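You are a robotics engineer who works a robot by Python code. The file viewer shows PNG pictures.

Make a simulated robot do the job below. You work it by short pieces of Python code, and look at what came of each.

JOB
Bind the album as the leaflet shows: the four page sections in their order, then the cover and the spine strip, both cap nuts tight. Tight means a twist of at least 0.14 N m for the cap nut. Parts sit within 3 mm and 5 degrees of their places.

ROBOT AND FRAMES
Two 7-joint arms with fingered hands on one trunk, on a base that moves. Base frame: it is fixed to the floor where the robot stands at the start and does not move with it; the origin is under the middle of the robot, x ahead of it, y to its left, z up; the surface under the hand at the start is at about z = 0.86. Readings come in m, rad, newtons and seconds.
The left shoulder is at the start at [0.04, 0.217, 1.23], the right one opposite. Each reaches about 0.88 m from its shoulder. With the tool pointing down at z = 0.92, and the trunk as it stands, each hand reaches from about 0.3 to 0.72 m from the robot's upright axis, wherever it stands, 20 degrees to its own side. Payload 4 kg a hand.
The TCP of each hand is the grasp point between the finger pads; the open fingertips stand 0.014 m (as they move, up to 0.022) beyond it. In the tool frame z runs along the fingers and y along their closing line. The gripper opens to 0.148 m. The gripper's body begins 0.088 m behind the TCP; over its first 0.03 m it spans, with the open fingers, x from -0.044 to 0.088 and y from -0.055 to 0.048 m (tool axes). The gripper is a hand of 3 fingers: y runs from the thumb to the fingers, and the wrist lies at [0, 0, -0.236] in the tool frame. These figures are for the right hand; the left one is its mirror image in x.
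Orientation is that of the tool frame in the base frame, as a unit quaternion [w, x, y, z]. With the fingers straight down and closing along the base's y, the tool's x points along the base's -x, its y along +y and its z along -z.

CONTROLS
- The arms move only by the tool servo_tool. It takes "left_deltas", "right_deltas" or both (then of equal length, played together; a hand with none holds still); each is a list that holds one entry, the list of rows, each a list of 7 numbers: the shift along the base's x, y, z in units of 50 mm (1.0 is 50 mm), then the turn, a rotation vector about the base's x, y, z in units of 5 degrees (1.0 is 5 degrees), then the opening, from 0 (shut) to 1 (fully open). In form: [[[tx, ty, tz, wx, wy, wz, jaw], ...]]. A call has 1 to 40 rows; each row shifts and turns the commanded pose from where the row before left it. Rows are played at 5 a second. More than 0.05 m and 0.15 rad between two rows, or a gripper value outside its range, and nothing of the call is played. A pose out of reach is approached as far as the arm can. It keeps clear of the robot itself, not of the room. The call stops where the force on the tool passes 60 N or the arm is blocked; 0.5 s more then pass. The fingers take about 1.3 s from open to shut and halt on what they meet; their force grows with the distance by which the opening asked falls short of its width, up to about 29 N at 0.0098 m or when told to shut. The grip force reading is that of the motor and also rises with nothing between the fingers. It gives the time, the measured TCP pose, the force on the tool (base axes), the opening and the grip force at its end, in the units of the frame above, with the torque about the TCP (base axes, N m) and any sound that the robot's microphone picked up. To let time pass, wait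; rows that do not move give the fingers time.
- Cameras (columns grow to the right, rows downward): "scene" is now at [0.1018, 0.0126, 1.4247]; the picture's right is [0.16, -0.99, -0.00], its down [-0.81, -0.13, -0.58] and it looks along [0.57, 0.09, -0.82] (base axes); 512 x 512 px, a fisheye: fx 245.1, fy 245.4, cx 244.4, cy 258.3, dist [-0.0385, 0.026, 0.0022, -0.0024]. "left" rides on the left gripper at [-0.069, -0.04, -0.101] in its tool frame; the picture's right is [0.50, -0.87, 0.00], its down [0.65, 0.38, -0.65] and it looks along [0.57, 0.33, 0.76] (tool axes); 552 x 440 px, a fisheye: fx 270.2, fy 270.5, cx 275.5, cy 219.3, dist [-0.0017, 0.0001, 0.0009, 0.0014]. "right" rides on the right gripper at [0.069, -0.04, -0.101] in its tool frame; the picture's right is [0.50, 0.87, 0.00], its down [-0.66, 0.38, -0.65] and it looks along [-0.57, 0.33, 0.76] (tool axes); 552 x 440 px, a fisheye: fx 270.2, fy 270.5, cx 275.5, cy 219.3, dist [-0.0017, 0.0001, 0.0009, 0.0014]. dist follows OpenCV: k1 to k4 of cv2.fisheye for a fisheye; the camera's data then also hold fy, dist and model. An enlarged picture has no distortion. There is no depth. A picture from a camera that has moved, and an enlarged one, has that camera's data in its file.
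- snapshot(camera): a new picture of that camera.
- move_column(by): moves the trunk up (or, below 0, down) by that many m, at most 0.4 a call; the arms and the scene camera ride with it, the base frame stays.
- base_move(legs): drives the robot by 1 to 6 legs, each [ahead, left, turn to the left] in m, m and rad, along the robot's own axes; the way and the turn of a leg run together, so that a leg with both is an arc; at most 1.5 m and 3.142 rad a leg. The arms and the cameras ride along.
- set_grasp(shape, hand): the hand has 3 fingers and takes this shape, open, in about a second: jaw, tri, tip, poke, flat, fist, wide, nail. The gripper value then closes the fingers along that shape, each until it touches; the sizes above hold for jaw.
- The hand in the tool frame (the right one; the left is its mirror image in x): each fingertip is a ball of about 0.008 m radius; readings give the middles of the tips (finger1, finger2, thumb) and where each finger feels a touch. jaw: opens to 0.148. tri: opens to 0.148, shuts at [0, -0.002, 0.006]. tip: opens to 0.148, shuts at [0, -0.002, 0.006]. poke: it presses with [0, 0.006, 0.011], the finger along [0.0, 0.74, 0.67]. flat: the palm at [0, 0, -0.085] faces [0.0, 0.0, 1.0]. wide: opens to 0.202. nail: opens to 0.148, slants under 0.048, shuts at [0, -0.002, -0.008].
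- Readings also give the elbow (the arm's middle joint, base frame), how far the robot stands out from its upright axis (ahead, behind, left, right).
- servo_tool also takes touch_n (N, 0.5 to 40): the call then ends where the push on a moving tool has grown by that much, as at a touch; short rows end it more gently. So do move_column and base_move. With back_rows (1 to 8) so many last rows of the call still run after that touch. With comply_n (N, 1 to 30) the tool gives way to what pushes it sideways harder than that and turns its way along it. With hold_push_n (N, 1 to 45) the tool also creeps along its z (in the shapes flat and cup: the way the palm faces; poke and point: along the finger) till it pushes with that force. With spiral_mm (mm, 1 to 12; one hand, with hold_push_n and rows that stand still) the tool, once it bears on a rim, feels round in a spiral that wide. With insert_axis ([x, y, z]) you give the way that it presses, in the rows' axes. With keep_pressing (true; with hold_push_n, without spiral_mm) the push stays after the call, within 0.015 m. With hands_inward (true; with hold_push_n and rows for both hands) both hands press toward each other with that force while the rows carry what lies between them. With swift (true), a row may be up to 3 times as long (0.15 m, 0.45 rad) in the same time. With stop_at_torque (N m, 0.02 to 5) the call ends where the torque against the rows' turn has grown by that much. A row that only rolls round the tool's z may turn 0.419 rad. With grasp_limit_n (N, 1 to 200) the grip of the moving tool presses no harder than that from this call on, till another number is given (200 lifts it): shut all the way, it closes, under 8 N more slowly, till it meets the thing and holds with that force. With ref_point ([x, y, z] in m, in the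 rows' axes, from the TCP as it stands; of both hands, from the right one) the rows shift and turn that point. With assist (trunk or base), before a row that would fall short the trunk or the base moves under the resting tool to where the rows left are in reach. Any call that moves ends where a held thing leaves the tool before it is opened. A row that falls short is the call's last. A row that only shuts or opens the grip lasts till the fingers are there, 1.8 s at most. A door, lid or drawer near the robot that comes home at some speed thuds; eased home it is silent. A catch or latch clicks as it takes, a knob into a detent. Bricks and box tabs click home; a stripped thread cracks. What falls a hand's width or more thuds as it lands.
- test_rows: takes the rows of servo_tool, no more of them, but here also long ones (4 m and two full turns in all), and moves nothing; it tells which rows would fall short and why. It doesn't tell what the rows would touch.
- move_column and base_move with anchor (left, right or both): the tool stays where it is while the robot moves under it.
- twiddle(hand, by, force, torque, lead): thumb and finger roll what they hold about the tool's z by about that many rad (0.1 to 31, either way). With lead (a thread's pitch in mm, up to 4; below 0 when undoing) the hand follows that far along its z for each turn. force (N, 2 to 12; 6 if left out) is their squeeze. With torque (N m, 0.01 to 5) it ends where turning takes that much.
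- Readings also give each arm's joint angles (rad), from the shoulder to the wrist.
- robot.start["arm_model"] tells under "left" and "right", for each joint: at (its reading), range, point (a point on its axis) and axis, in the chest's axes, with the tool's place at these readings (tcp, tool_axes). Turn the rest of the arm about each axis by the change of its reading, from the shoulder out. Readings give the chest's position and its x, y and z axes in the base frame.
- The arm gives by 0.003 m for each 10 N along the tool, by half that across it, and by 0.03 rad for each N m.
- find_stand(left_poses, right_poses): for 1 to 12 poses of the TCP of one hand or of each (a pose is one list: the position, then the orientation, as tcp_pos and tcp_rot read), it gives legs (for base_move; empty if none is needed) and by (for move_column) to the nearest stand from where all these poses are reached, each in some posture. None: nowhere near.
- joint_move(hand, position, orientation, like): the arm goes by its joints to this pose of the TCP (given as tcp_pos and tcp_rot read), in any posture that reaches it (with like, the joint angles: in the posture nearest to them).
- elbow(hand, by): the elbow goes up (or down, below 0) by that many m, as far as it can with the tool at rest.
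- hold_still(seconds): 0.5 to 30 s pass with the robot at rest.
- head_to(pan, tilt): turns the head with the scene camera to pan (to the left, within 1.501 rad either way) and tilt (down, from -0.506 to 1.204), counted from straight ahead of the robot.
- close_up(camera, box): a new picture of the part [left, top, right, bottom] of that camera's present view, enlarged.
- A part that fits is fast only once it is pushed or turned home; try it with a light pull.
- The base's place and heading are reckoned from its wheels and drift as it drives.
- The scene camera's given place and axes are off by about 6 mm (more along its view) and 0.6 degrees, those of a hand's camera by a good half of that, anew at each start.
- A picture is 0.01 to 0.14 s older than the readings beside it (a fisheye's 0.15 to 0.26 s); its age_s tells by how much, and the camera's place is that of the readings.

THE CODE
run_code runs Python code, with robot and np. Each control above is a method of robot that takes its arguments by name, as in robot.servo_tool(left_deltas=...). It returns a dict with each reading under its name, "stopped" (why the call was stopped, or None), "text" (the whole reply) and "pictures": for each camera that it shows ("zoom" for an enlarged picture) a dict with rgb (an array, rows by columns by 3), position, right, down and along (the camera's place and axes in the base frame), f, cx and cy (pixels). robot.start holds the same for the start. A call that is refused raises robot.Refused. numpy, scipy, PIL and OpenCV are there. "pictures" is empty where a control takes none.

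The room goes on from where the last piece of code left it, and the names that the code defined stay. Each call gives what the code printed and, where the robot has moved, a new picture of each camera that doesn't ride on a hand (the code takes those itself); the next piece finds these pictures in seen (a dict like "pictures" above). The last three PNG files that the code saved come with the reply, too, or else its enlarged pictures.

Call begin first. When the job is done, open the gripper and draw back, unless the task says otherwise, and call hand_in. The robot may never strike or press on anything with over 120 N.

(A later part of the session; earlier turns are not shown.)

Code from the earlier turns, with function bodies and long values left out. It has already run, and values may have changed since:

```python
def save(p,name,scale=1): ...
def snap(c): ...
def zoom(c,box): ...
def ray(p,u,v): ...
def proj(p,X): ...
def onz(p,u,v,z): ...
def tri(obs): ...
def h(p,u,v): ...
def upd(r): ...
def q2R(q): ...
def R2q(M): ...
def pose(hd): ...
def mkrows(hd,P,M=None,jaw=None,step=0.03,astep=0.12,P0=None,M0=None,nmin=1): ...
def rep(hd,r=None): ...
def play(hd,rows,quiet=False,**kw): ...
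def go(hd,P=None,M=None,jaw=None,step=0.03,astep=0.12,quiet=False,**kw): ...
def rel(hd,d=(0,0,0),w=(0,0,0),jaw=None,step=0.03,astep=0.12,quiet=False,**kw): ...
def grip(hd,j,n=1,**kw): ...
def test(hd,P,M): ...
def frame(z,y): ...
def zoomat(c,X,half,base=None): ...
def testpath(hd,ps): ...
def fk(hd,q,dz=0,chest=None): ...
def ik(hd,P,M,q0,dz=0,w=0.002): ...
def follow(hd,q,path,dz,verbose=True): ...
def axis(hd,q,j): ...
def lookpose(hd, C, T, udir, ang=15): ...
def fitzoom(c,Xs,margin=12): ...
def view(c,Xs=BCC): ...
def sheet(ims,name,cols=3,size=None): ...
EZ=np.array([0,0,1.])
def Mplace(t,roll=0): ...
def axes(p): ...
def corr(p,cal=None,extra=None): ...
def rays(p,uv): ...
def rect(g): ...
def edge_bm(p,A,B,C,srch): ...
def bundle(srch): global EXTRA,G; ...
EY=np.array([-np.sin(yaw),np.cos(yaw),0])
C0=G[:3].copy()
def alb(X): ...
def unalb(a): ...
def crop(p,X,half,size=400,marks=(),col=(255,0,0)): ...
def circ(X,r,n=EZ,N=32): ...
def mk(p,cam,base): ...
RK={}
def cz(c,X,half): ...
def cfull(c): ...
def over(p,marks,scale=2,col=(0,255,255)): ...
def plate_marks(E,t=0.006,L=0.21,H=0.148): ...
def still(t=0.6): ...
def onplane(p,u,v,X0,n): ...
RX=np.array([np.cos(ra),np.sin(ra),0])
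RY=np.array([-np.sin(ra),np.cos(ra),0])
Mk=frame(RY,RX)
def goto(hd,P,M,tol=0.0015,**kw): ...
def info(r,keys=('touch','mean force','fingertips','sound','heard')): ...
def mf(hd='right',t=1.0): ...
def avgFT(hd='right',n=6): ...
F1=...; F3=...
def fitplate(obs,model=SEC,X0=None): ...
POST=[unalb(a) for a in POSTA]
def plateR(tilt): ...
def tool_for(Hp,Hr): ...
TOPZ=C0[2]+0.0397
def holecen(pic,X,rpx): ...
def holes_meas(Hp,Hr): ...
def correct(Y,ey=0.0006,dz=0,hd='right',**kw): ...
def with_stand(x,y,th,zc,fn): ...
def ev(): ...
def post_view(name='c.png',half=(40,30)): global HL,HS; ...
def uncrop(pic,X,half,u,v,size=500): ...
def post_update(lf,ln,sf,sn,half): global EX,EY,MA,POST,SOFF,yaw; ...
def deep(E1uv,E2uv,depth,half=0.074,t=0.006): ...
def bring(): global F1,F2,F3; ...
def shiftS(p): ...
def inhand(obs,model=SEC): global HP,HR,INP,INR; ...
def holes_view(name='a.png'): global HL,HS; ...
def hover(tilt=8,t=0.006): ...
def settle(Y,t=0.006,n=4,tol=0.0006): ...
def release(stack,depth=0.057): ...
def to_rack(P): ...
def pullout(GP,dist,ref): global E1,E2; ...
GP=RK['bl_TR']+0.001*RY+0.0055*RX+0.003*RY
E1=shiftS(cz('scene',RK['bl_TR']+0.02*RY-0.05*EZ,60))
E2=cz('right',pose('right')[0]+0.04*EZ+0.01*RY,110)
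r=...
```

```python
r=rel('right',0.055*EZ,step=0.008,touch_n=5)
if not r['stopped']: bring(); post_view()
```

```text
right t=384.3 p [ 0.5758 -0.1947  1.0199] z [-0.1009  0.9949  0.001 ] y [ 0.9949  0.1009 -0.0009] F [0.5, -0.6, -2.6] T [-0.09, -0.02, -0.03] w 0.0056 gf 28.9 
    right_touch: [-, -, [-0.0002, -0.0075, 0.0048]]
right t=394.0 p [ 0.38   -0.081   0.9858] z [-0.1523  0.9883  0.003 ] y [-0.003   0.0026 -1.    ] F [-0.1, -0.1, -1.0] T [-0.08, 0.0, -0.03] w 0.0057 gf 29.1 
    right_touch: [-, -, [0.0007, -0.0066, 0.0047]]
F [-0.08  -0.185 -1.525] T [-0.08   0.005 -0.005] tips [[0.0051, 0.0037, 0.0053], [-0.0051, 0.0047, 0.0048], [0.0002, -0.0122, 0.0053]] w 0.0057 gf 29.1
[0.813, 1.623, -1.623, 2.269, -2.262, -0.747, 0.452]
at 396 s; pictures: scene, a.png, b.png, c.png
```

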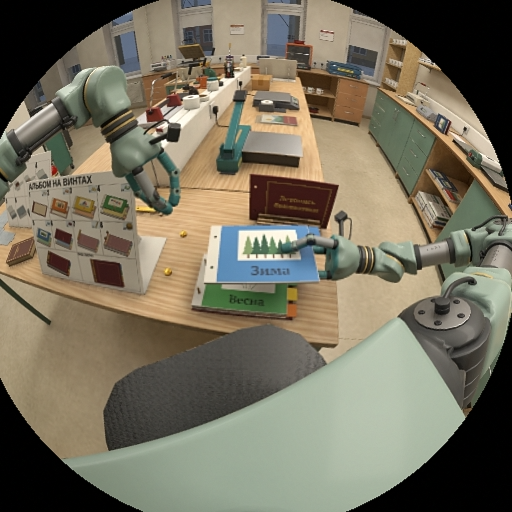

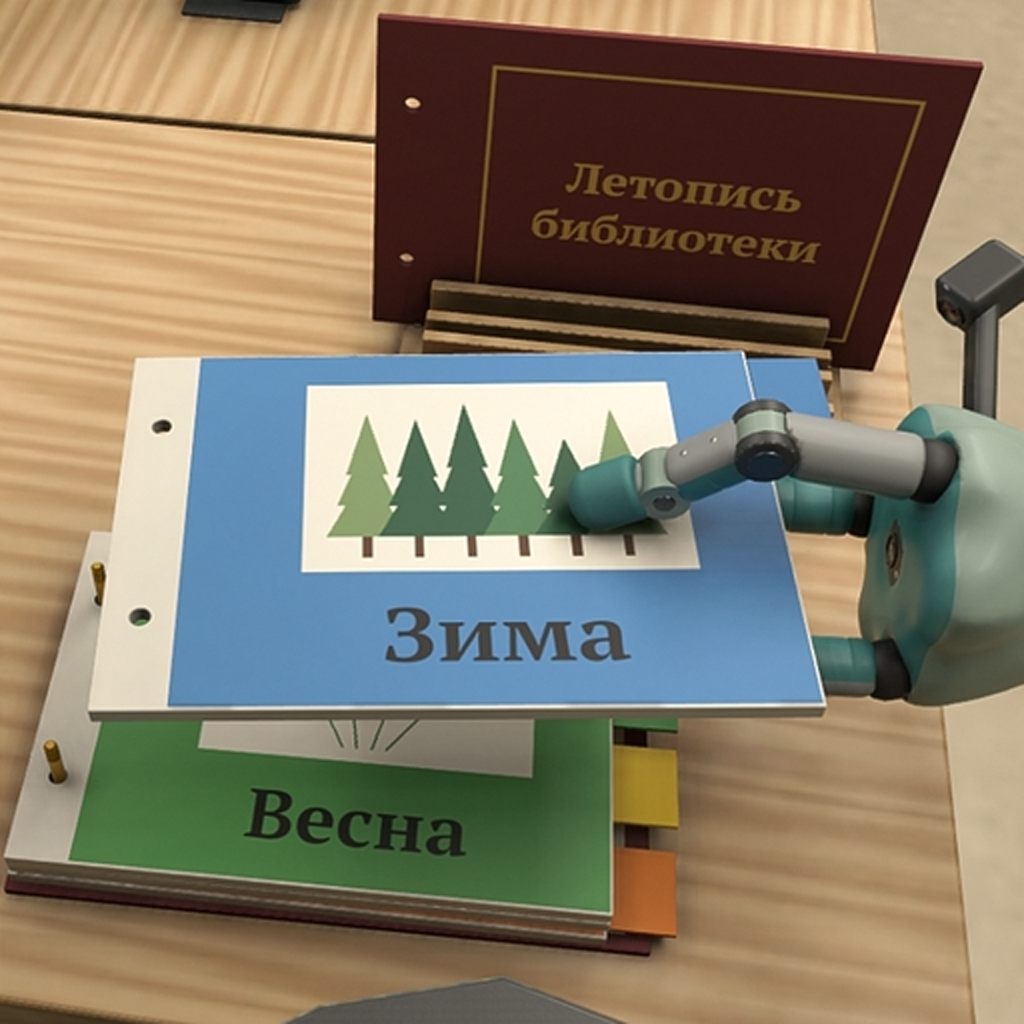

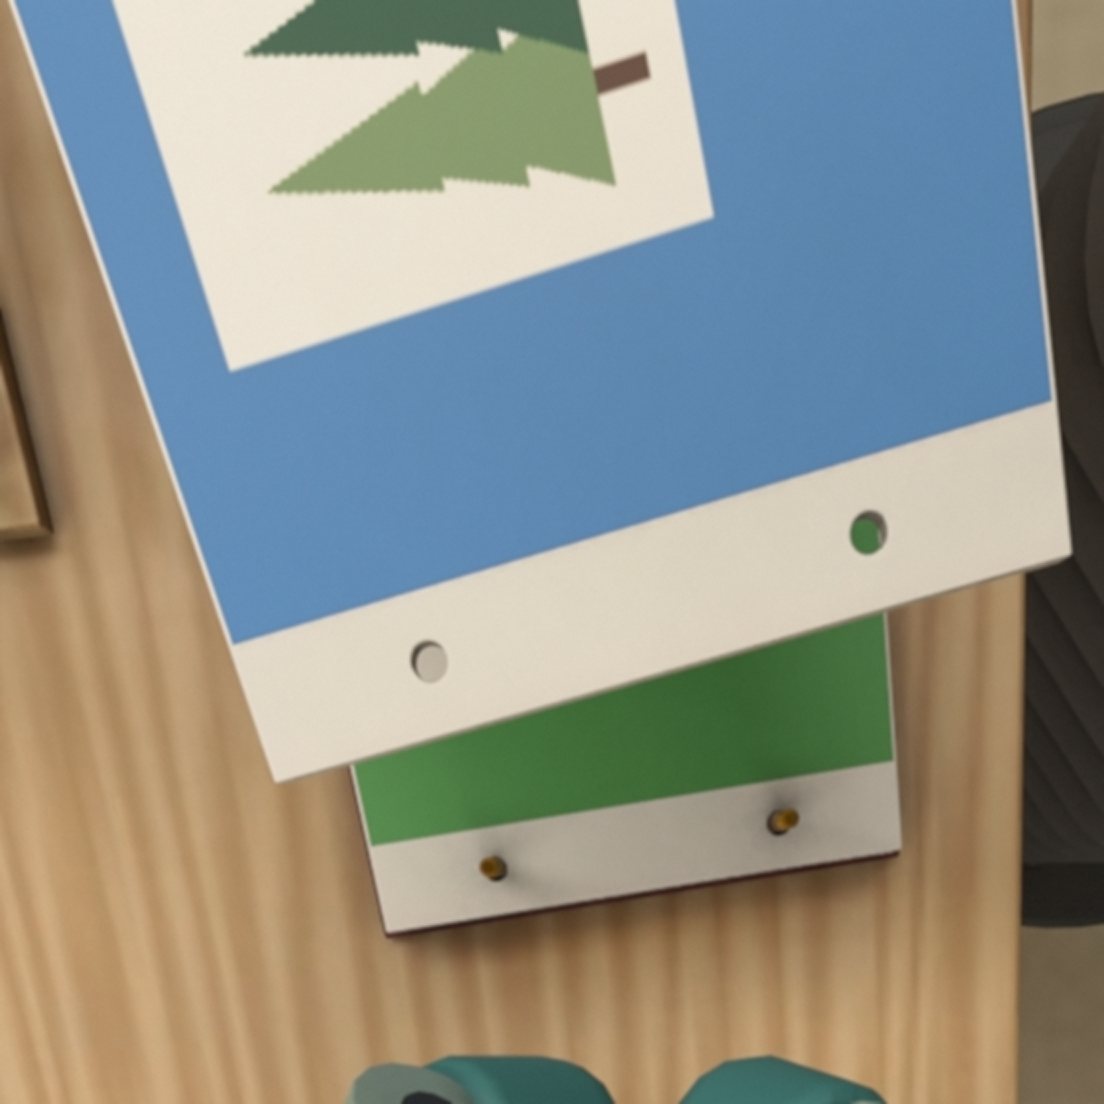

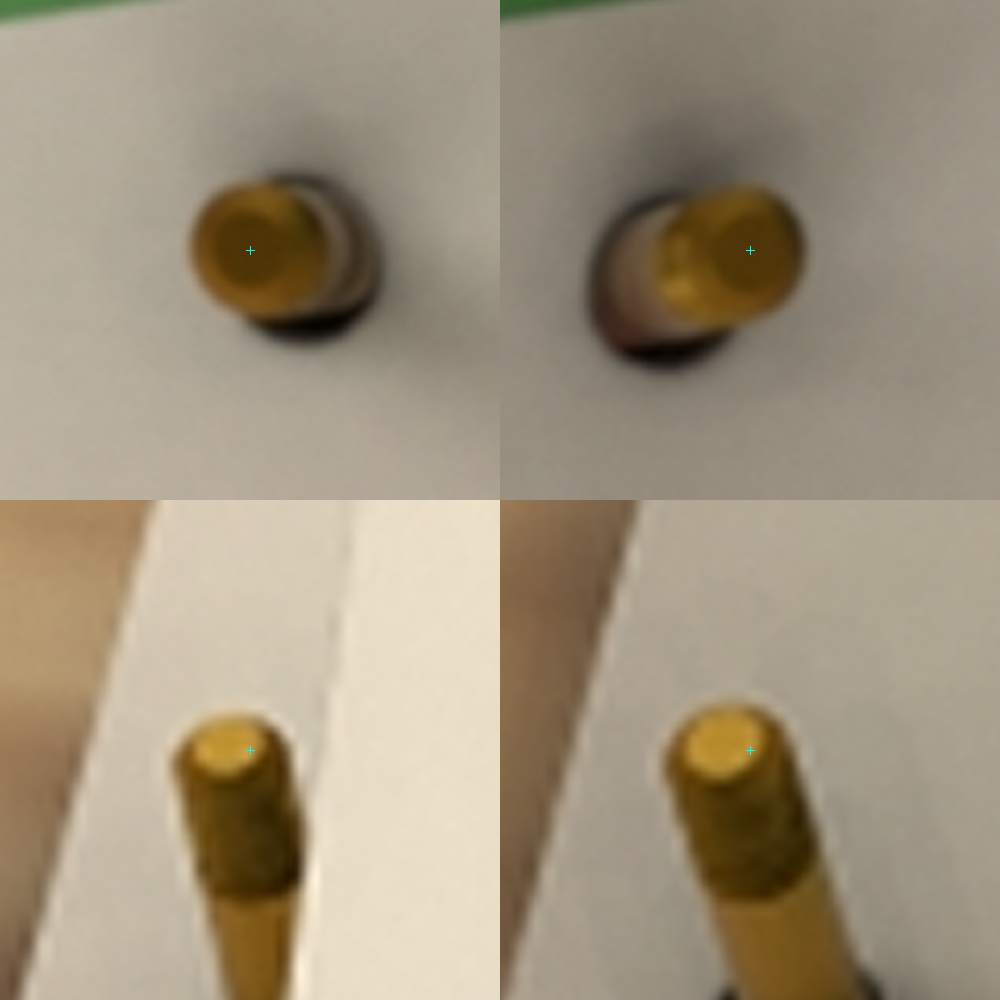

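```python
post_update((250,247),(749,247),(229,747),(724,744),(40,30))
F1s=shiftS(F1)
inhand([('hf',h(F1s,161,426)),('hn',h(F1s,139,617)),('TL',h(F1s,135,358)),('BL',h(F1s,88,710)),('TR',h(F1s,745,351)),('BR',h(F1s,825,706)),
 ('hf',h(F3,429,661)),('hn',h(F3,868,531)),('TL',h(F3,275,781)),('BL',h(F3,1072,553))])
Y=hover(9.5); Y,ok=settle(Y); print(ok)
if ok:
    r=rel('right',-0.009*EZ,step=0.002,touch_n=2.0); holes_view('c.png'); avgFT(n=2)
```

```text
moved mm [ 0.0067 -0.1289  0.    ] scene off [ 0.2593 -0.9356 -0.241 ]
moved mm [ 0.0528 -0.1312  0.    ] scene off [ 0.2377 -1.0756 -0.3153]
spacing 0.08045824617771438 yaw 8.77929333529663
res mm [0.3 0.3 0.4 0.3 0.8 0.2 0.6 0.1 0.4 0.2]
holes mid (album) [-0.0052  0.0692  0.1275] rot about EX,EY,EZ deg [-1.1288  1.3433  5.5458] in tool [-0.0144 -0.0051  0.1456]
right t=398.3 p [ 0.3656 -0.0438  0.9315] z [-0.0533  0.9888 -0.1394] y [ 0.049  -0.1369 -0.9894] F [0.2, 0.2, -1.7] T [-0.08, -0.01, 0.01] w 0.0056 gf 29.3 
    right_touch: [-, -, [-0.0002, -0.0072, 0.0059]]
hole-post mm EX 1.25 EY 0.62 | top over tip 11.1 | tri err 0.11
hole-post mm EX 1.30 EY 0.66 | top over tip 10.9 | tri err 0.10
corr mm [-1.2548 -0.2306 -3.0137] yaw 0.029092045286299544
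hole-post mm EX 0.20 EY 0.05 | top over tip 7.7 | tri err 0.09
hole-post mm EX 0.30 EY 0.14 | top over tip 7.3 | tri err 0.08
[0.744, 1.484, -1.641, 2.347, -1.801, -0.49, -0.267]
True
right t=401.7 p [ 0.3642 -0.0449  0.9178] z [-0.0504  0.989  -0.1394] y [ 0.0488 -0.137  -0.9894] F [0.3, 0.0, -1.2] T [-0.06, 0.01, -0.03] w 0.0056 gf 29.8 
    right_touch: [-, -, [0.0001, -0.0067, 0.0059]]
F [ 0.125 -0.065 -1.38 ] T [-0.07  -0.03   0.025] tips [[0.0051, 0.0037, 0.0053], [-0.0051, 0.0047, 0.0048], [0.0002, -0.0122, 0.0053]] w 0.0056 gf 28.8
at 403 s; pictures: scene, a.png, b.png, c.png
```

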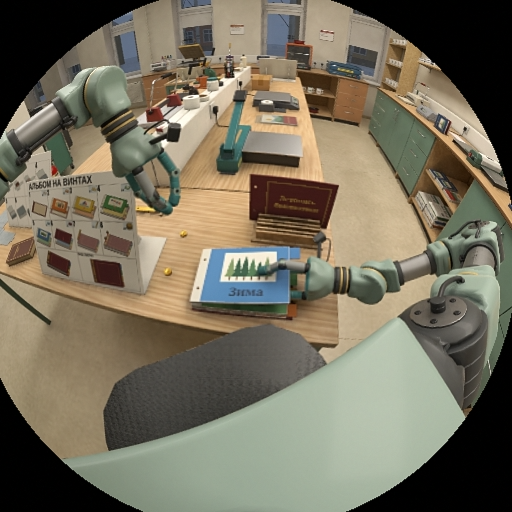

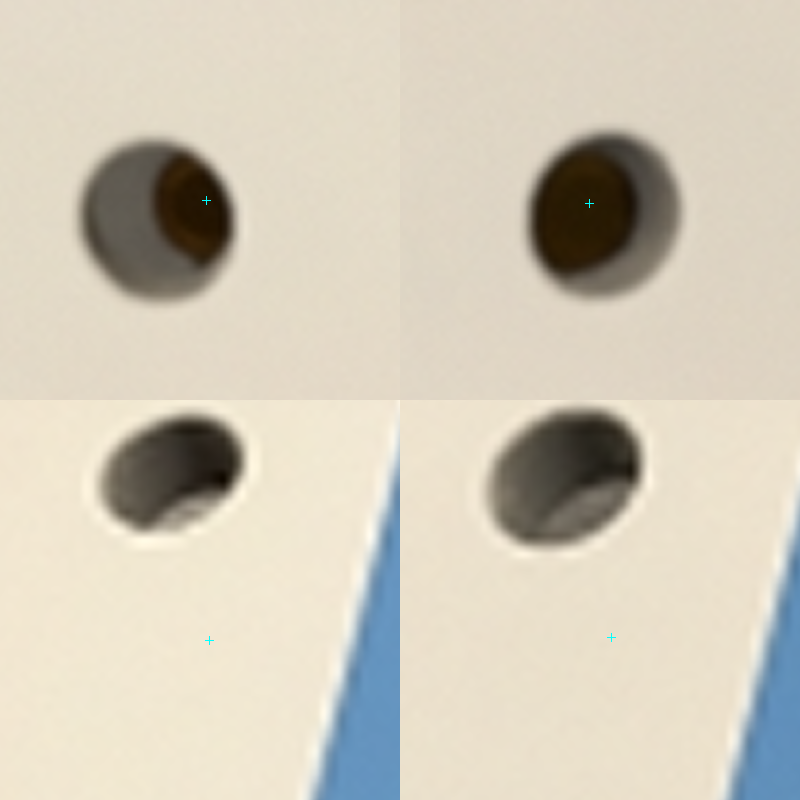

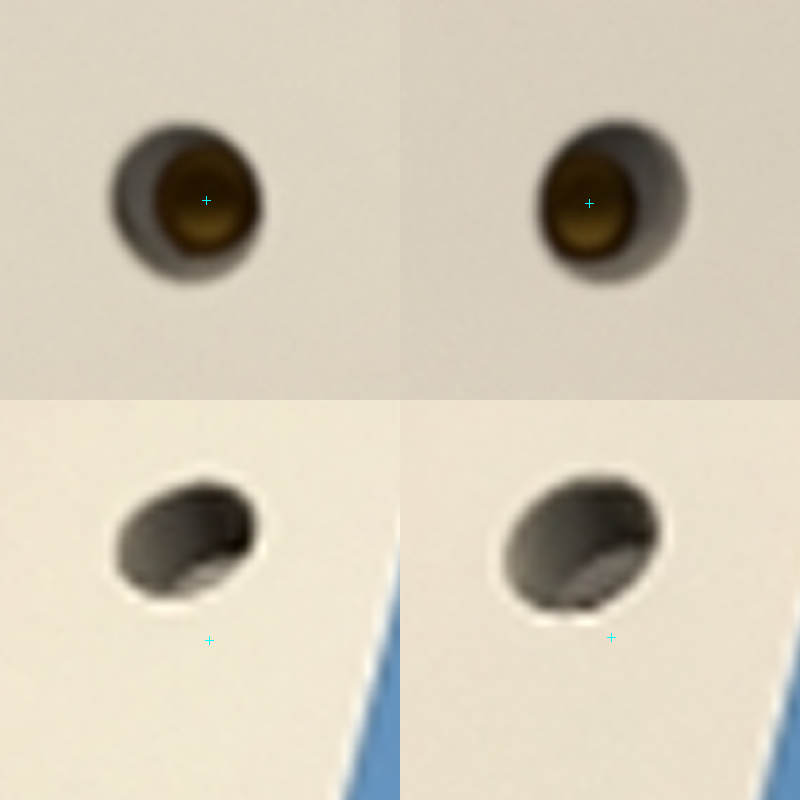

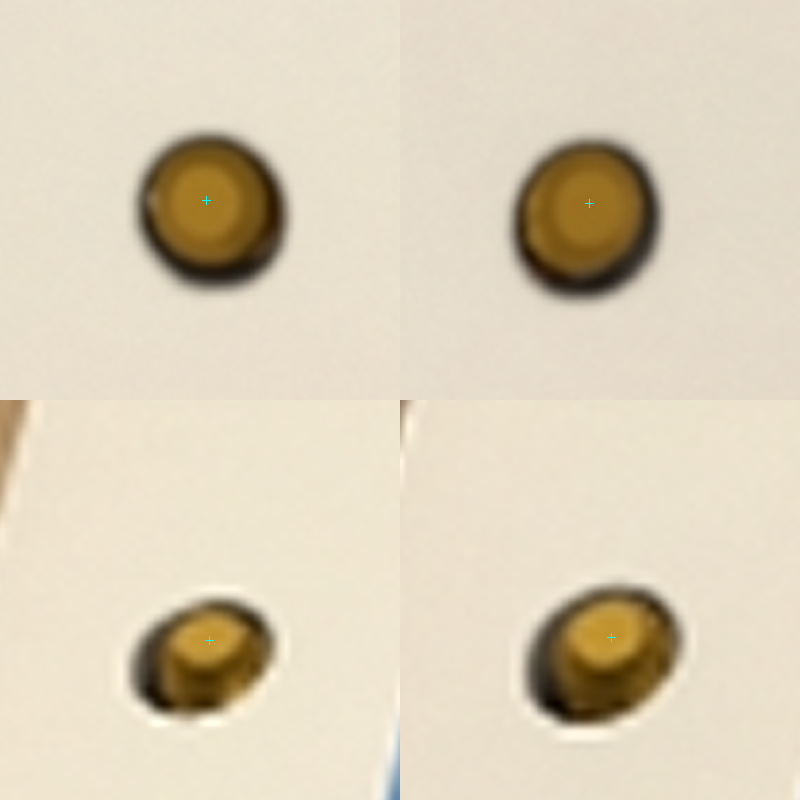

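```python
r=release(0.018,0.058)
if not r['stopped']: r=rel('right',-0.012*EY,step=0.002,touch_n=3.0); mf()
a=cz('scene',C0+[0,-0.02,0.03],66); save(over(shiftS(a),[np.r_[P_[:2],TOPZ] for P_ in POST]),'b.png')
```

```text
right meanF [0.3, -0.37, -0.98] T [-0.01, 0.0, -0.01] tips [[0.0168, 0.0098, 0.0065], [-0.0184, 0.0099, 0.0057], [-0.0001, -0.0203, 0.0064]] touch [[0.0173, 0.0036, 0.0061], [-0.0175, 0.0028, 0.0056], None] w 0.026 gf 0.0
right t=407.8 p [ 0.3652 -0.0558  0.9189] z [-0.0541  0.9766 -0.2081] y [ 0.054  -0.2053 -0.9772] F [0.0, -0.6, -1.4] T [0.03, 0.01, 0.02] w 0.026 gf 0.0 
    right_touch: [[0.0182, 0.0028, 0.0053], -, -]
right t=410.6 p [ 0.3706 -0.0803  0.91  ] z [-0.0477  0.9321 -0.3591] y [ 0.0764 -0.3551 -0.9317] F [-0.6, -0.4, -0.2] T [0.0, -0.01, 0.0] w 0.0261 gf 0.2 
    right_touch: [[0.0176, 0.0034, 0.0042], -, -]
right t=411.9 p [ 0.3713 -0.0908  0.9073] z [-0.045   0.9062 -0.4205] y [ 0.0851 -0.4159 -0.9054] F [0.0, 0.3, -1.3] T [-0.02, 0.0, 0.01] w 0.0259 gf 0.0 
    right_touch: [[0.0175, 0.003, 0.0039], -, -]
right t=415.2 p [ 0.3786 -0.1345  0.9064] z [-0.0449  0.9057 -0.4215] y [ 0.0851 -0.4169 -0.9049] F [0.5, -0.2, -0.2] T [-0.02, -0.02, 0.03] w 0.0266 gf 0.1 
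right meanF [-0.16, 0.03, 0.21] T [-0.02, -0.02, 0.0] tips [[0.0183, 0.01, 0.005], [-0.0184, 0.0113, 0.0062], [-0.0001, -0.0203, 0.0064]] touch None w 0.0266 gf 0.0
right t=418.2 p [ 0.3817 -0.1474  0.9059] z [-0.0449  0.9057 -0.4215] y [ 0.0851 -0.4169 -0.9049] F [-0.4, 0.1, -0.2] T [0.0, 0.0, 0.0] w 0.0266 gf 0.1 
right meanF [0.06, -0.06, 0.03] T [0.01, 0.01, 0.0] tips [[0.0183, 0.01, 0.005], [-0.0184, 0.0113, 0.0062], [-0.0001, -0.0203, 0.0064]] touch None w 0.0266 gf 0.1
at 419 s; pictures: scene, a.png, b.png
```

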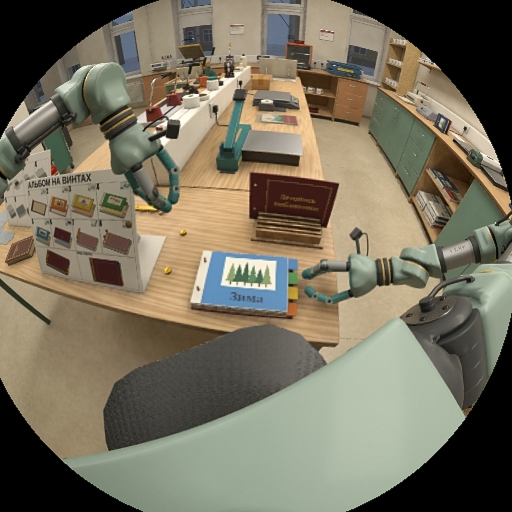

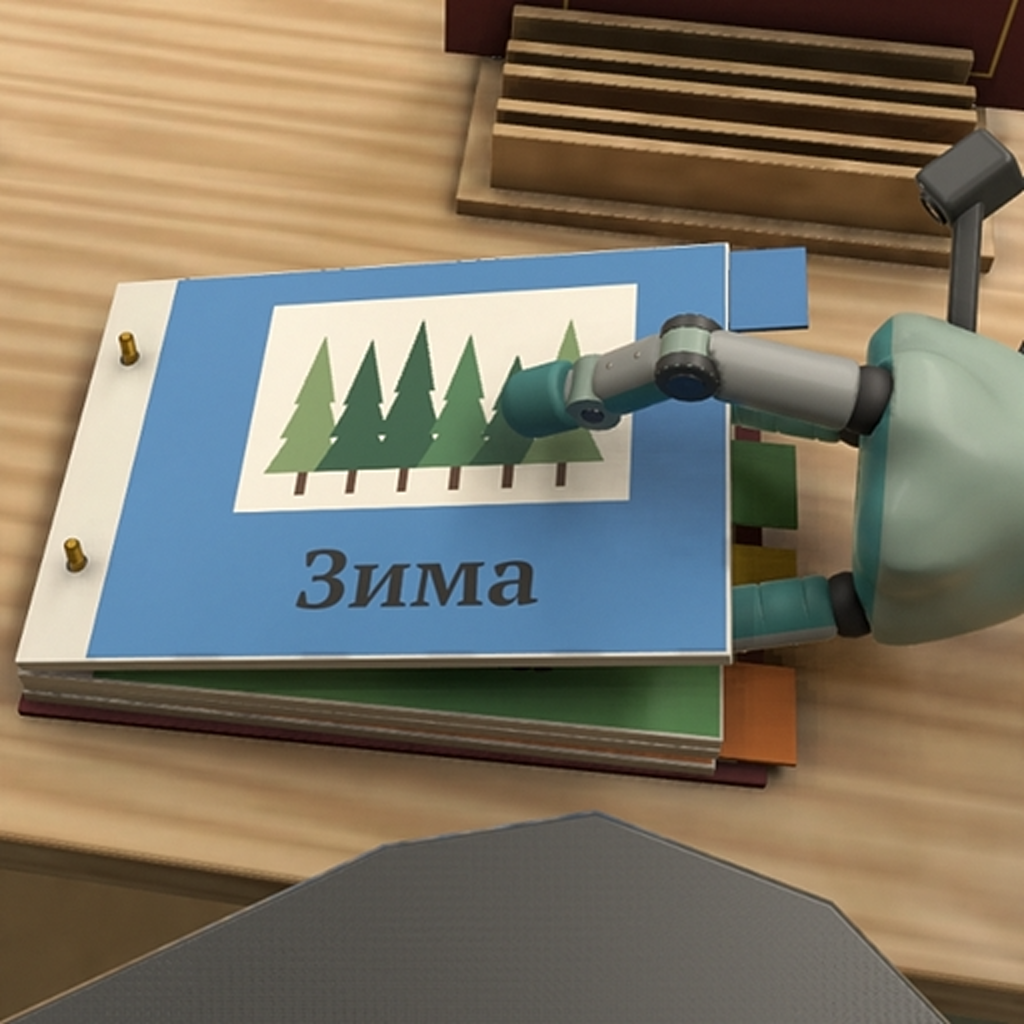

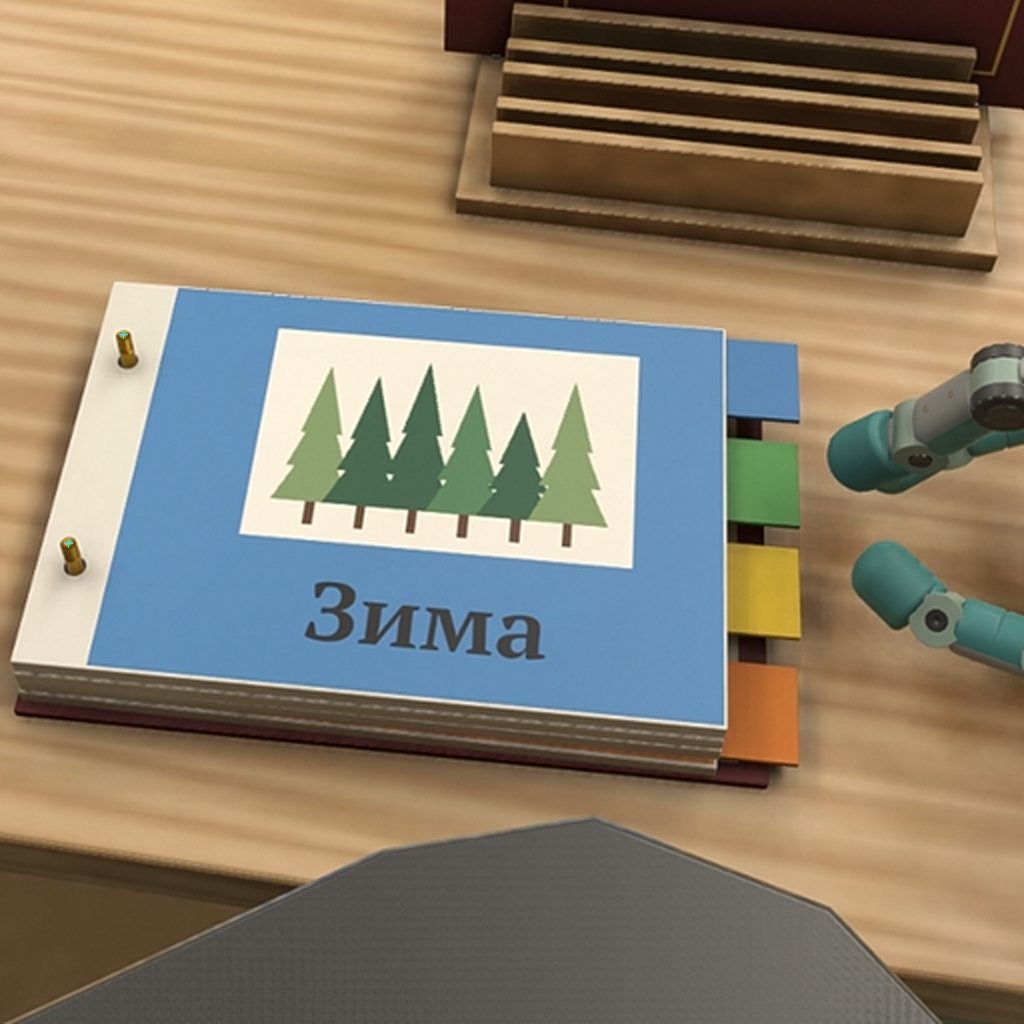

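```python
to_rack(None)
GP=RK['co_TR']+0.001*RY+0.0055*RX+0.015*RY; GP[2]=0.9475
r=pullout(GP,0.03,RK['co_TR']+0.06*RY)
```

```text
right t=426.2 p [ 0.6108 -0.2299  0.9467] z [-0.0999  0.995  -0.    ] y [0.995  0.0999 0.    ] F [-0.6, 0.6, -0.2] T [-0.03, -0.01, 0.03] w 0.0214 gf 0.0 
right t=429.1 p [ 0.6054 -0.1691  0.9474] z [-0.1009  0.9949 -0.001 ] y [0.9949 0.1009 0.0009] F [-0.4, 0.4, 0.7] T [0.0, 0.03, 0.01] w 0.0214 gf 0.0 
right meanF [0.21, -0.05, 0.0] T [-0.01, -0.02, -0.03] tips [[0.0157, 0.0088, 0.0062], [-0.0154, 0.009, 0.0058], [0.0009, -0.0191, 0.0057]] touch None w 0.0214 gf 0.1
right t=431.7 p [ 0.6053 -0.1691  0.9477] z [-0.1018  0.9948  0.    ] y [0.9948 0.1018 0.    ] F [0.3, 1.0, 0.0] T [0.01, 0.01, -0.02] w 0.0063 gf 12.2 
    right_touch: [-, -, [0.0003, -0.007, 0.0051]]
right t=433.4 p [ 0.6082 -0.199   0.9483] z [-0.1018  0.9948  0.    ] y [0.9948 0.1018 0.    ] F [0.3, 0.6, -0.3] T [-0.02, -0.04, 0.04] w 0.0065 gf 11.9 
    right_touch: [-, -, [0.0001, -0.0068, 0.0046]]
at 435 s; pictures: scene, a.png, b.png
```

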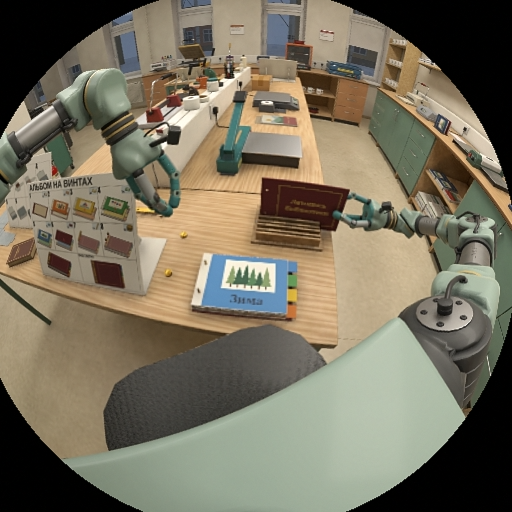

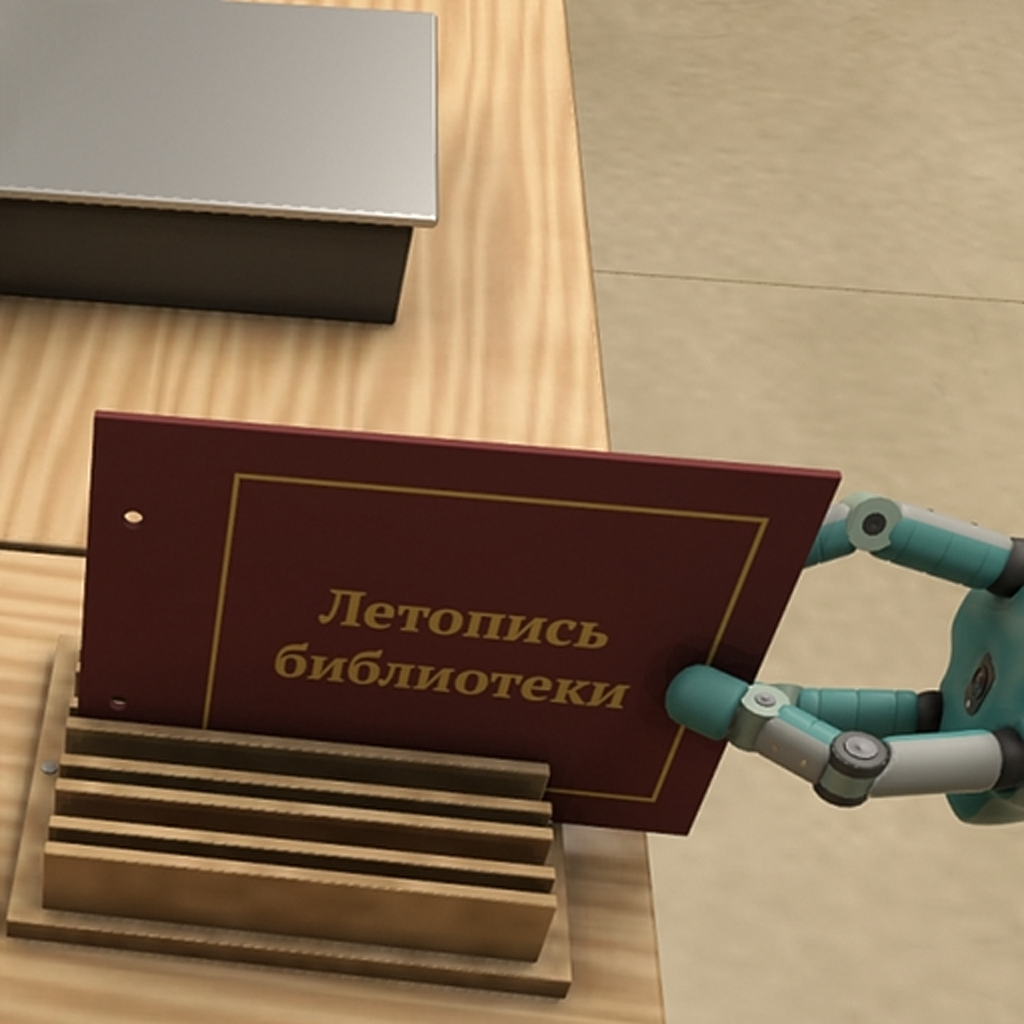

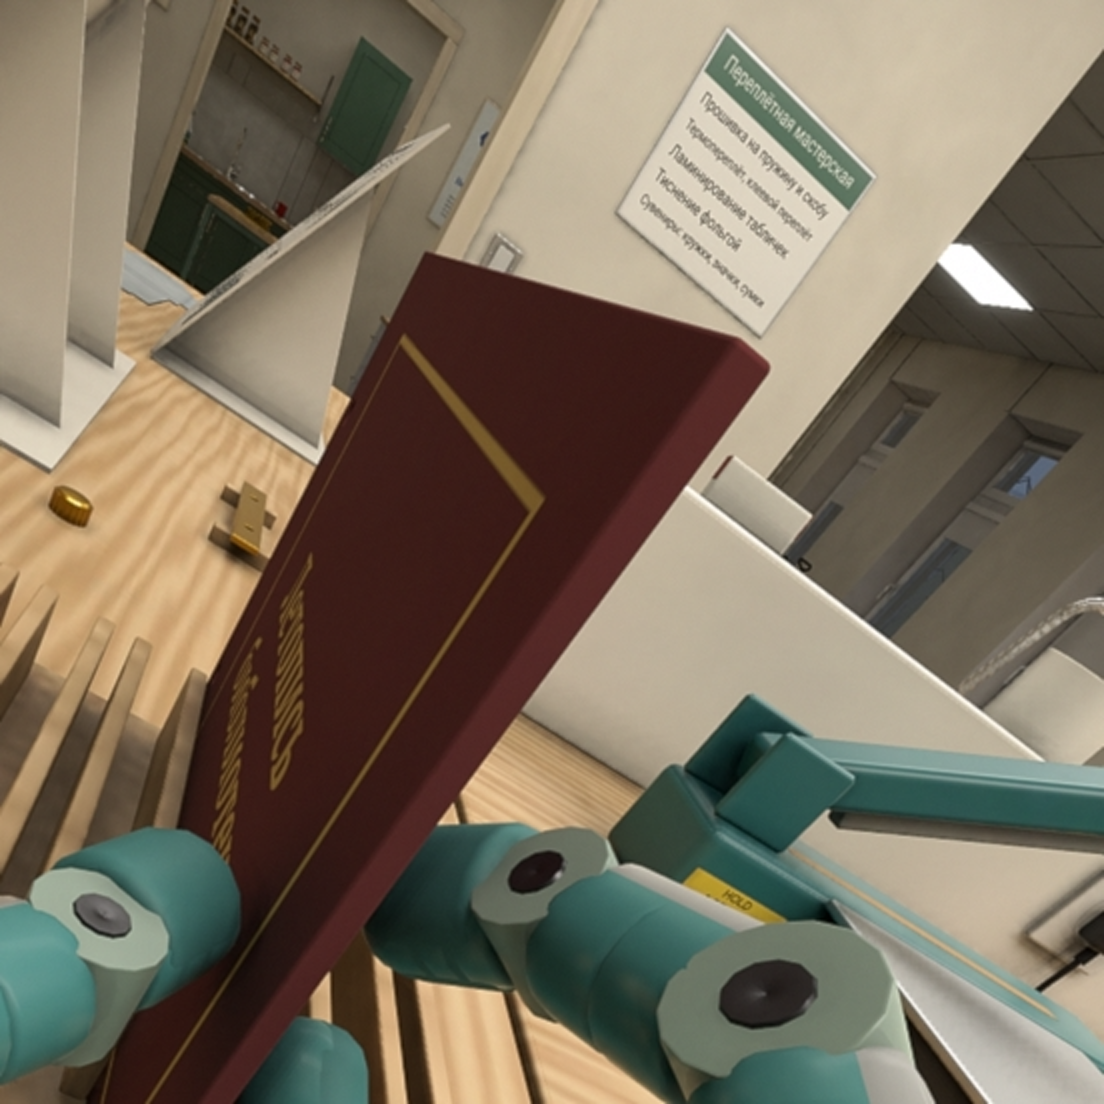

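```python
X,_=tri([h(E1,841,479),h(E2,738,338)])
for n,uv in dict(TL=(95,416),h1=(133,520),h2=(118,703),BR=(687,835)).items():
    d=onplane(*h(E1,*uv),X,RX)-X; print(n,d@RY,d[2])
print('thick',(onplane(*h(E2,771,367),X,RY)-X)@RX)
r=deep((841,479),(738,338),0.058,half=0.078,t=0.004)
if not r['stopped']:
    r=grip('right',0.0,n=2,grasp_limit_n=200)
    r=rel('right',0.024*EZ,step=0.003,touch_n=5); avgFT(n=4)
save(over(cz('scene',RK['co_TR']+0.08*RY-0.05*EZ,56),[]),'a.png')
```

```text
TL 0.22996586989079393 0.00042418771229457697
h1 0.2152159342874376 -0.03762611752416367
h2 0.2153150546684399 -0.11827221714030545
BR -3.0322487394414974e-05 -0.15476074041126542
thick 0.0032493473312898034
corner [ 0.6027 -0.2156  1.0262] [0.0003939836563955554, 0.0003946378354319698] in tool [ 0.0778 -0.0072 -0.0161]
shift -0.00023222689154848986 -0.0011912094640588256 0.036931248644860595
right t=437.9 p [ 0.6026 -0.1617  0.9463] z [-0.1029  0.9947  0.0009] y [0.9947 0.1029 0.0011] F [0.6, -0.8, -0.6] T [0.01, 0.01, -0.02] w 0.0211 gf 0.0 
right meanF [-0.17, -0.13, -0.02] T [0.0, 0.0, -0.01] tips [[0.0157, 0.0082, 0.0063], [-0.0156, 0.0094, 0.0052], [-0.0003, -0.0176, 0.0063]] touch None w 0.0211 gf 0.1
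right t=440.9 p [ 0.6036 -0.1627  0.9458] z [-0.1069  0.9943 -0.0009] y [ 0.9943  0.1069 -0.0011] F [0.1, 1.3, 0.1] T [-0.01, 0.0, -0.01] w 0.0039 gf 29.3 
    right_touch: [-, -, [-0.0002, -0.0056, 0.0052]]
right t=443.0 p [ 0.6023 -0.1627  0.9709] z [-0.1038  0.9946 -0.0039] y [ 0.9946  0.1038 -0.0022] F [-0.1, -0.1, -1.6] T [-0.04, -0.02, -0.01] w 0.004 gf 28.9 
    right_touch: [-, -, [-0.0007, -0.0053, 0.0049]]
F [-0.1125 -0.03   -1.095 ] T [-0.07    0.0125 -0.0075] tips [[0.0042, 0.0045, 0.005], [-0.0064, 0.0044, 0.0036], [0.0006, -0.0104, 0.0048]] w 0.004 gf 29.3
at 445 s; pictures: scene, a.png
```

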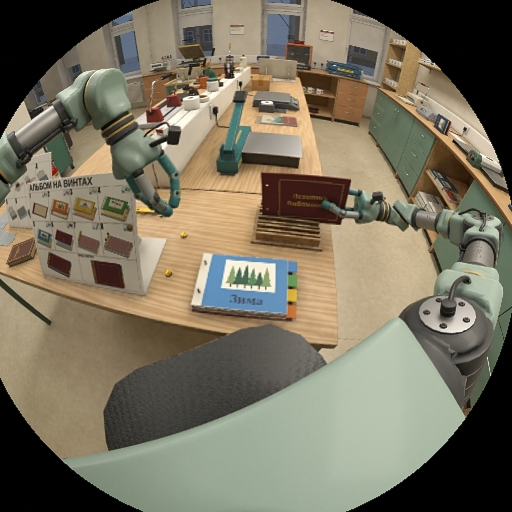

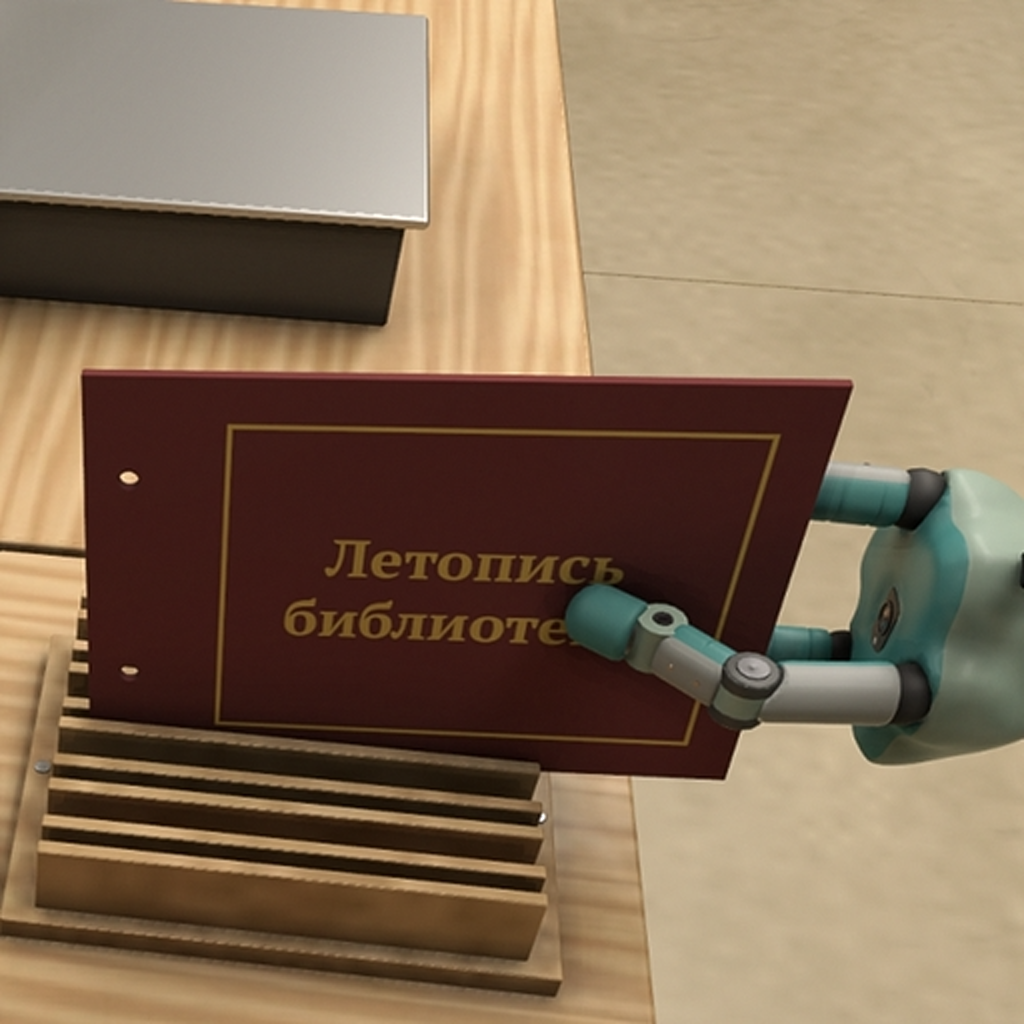

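```python
r=rel('right',0.055*EZ,step=0.008,touch_n=5)
if not r['stopped']:
    r=go('right',[0.43,-0.17,1.025],Mplace(0,-90),step=0.012,astep=0.04,quiet=True)
    r=go('right',[0.39,-0.14,1.025],Mplace(0,-90),step=0.012,astep=0.04,quiet=True)
    r=go('right',[0.38,-0.10,0.99],Mplace(0,0),step=0.012,astep=0.07); avgFT(n=2)
    F1=cz('scene',pose('right')[0]+0.05*EY,78); save(over(F1,[]),'a.png')
    F3=cz('left',pose('right')[0]+0.16*EY,95); save(over(F3,[]),'b.png')
    post_view()
```

```text
right t=447.9 p [ 0.603  -0.1638  1.0258] z [-0.1018  0.9948 -0.0019] y [ 0.9948  0.1018 -0.0021] F [0.0, -0.6, -1.0] T [-0.08, -0.03, -0.01] w 0.004 gf 28.8 
    right_touch: [-, -, [-0.0004, -0.0055, 0.005]]
right t=457.9 p [ 0.3807 -0.0978  0.9891] z [-0.1551  0.9879 -0.0056] y [ 0.0004 -0.0056 -1.    ] F [0.6, -0.3, -0.5] T [-0.09, 0.0, 0.03] w 0.004 gf 28.5 
    right_touch: [-, -, [0.0004, -0.0054, 0.0041]]
F [-0.275 -0.07  -1.07 ] T [-0.075  0.01   0.   ] tips [[0.0042, 0.0045, 0.005], [-0.0053, 0.0044, 0.0044], [-0.0001, -0.0095, 0.0051]] w 0.004 gf 29.4
at 459 s; pictures: scene, a.png, b.png, c.png
```

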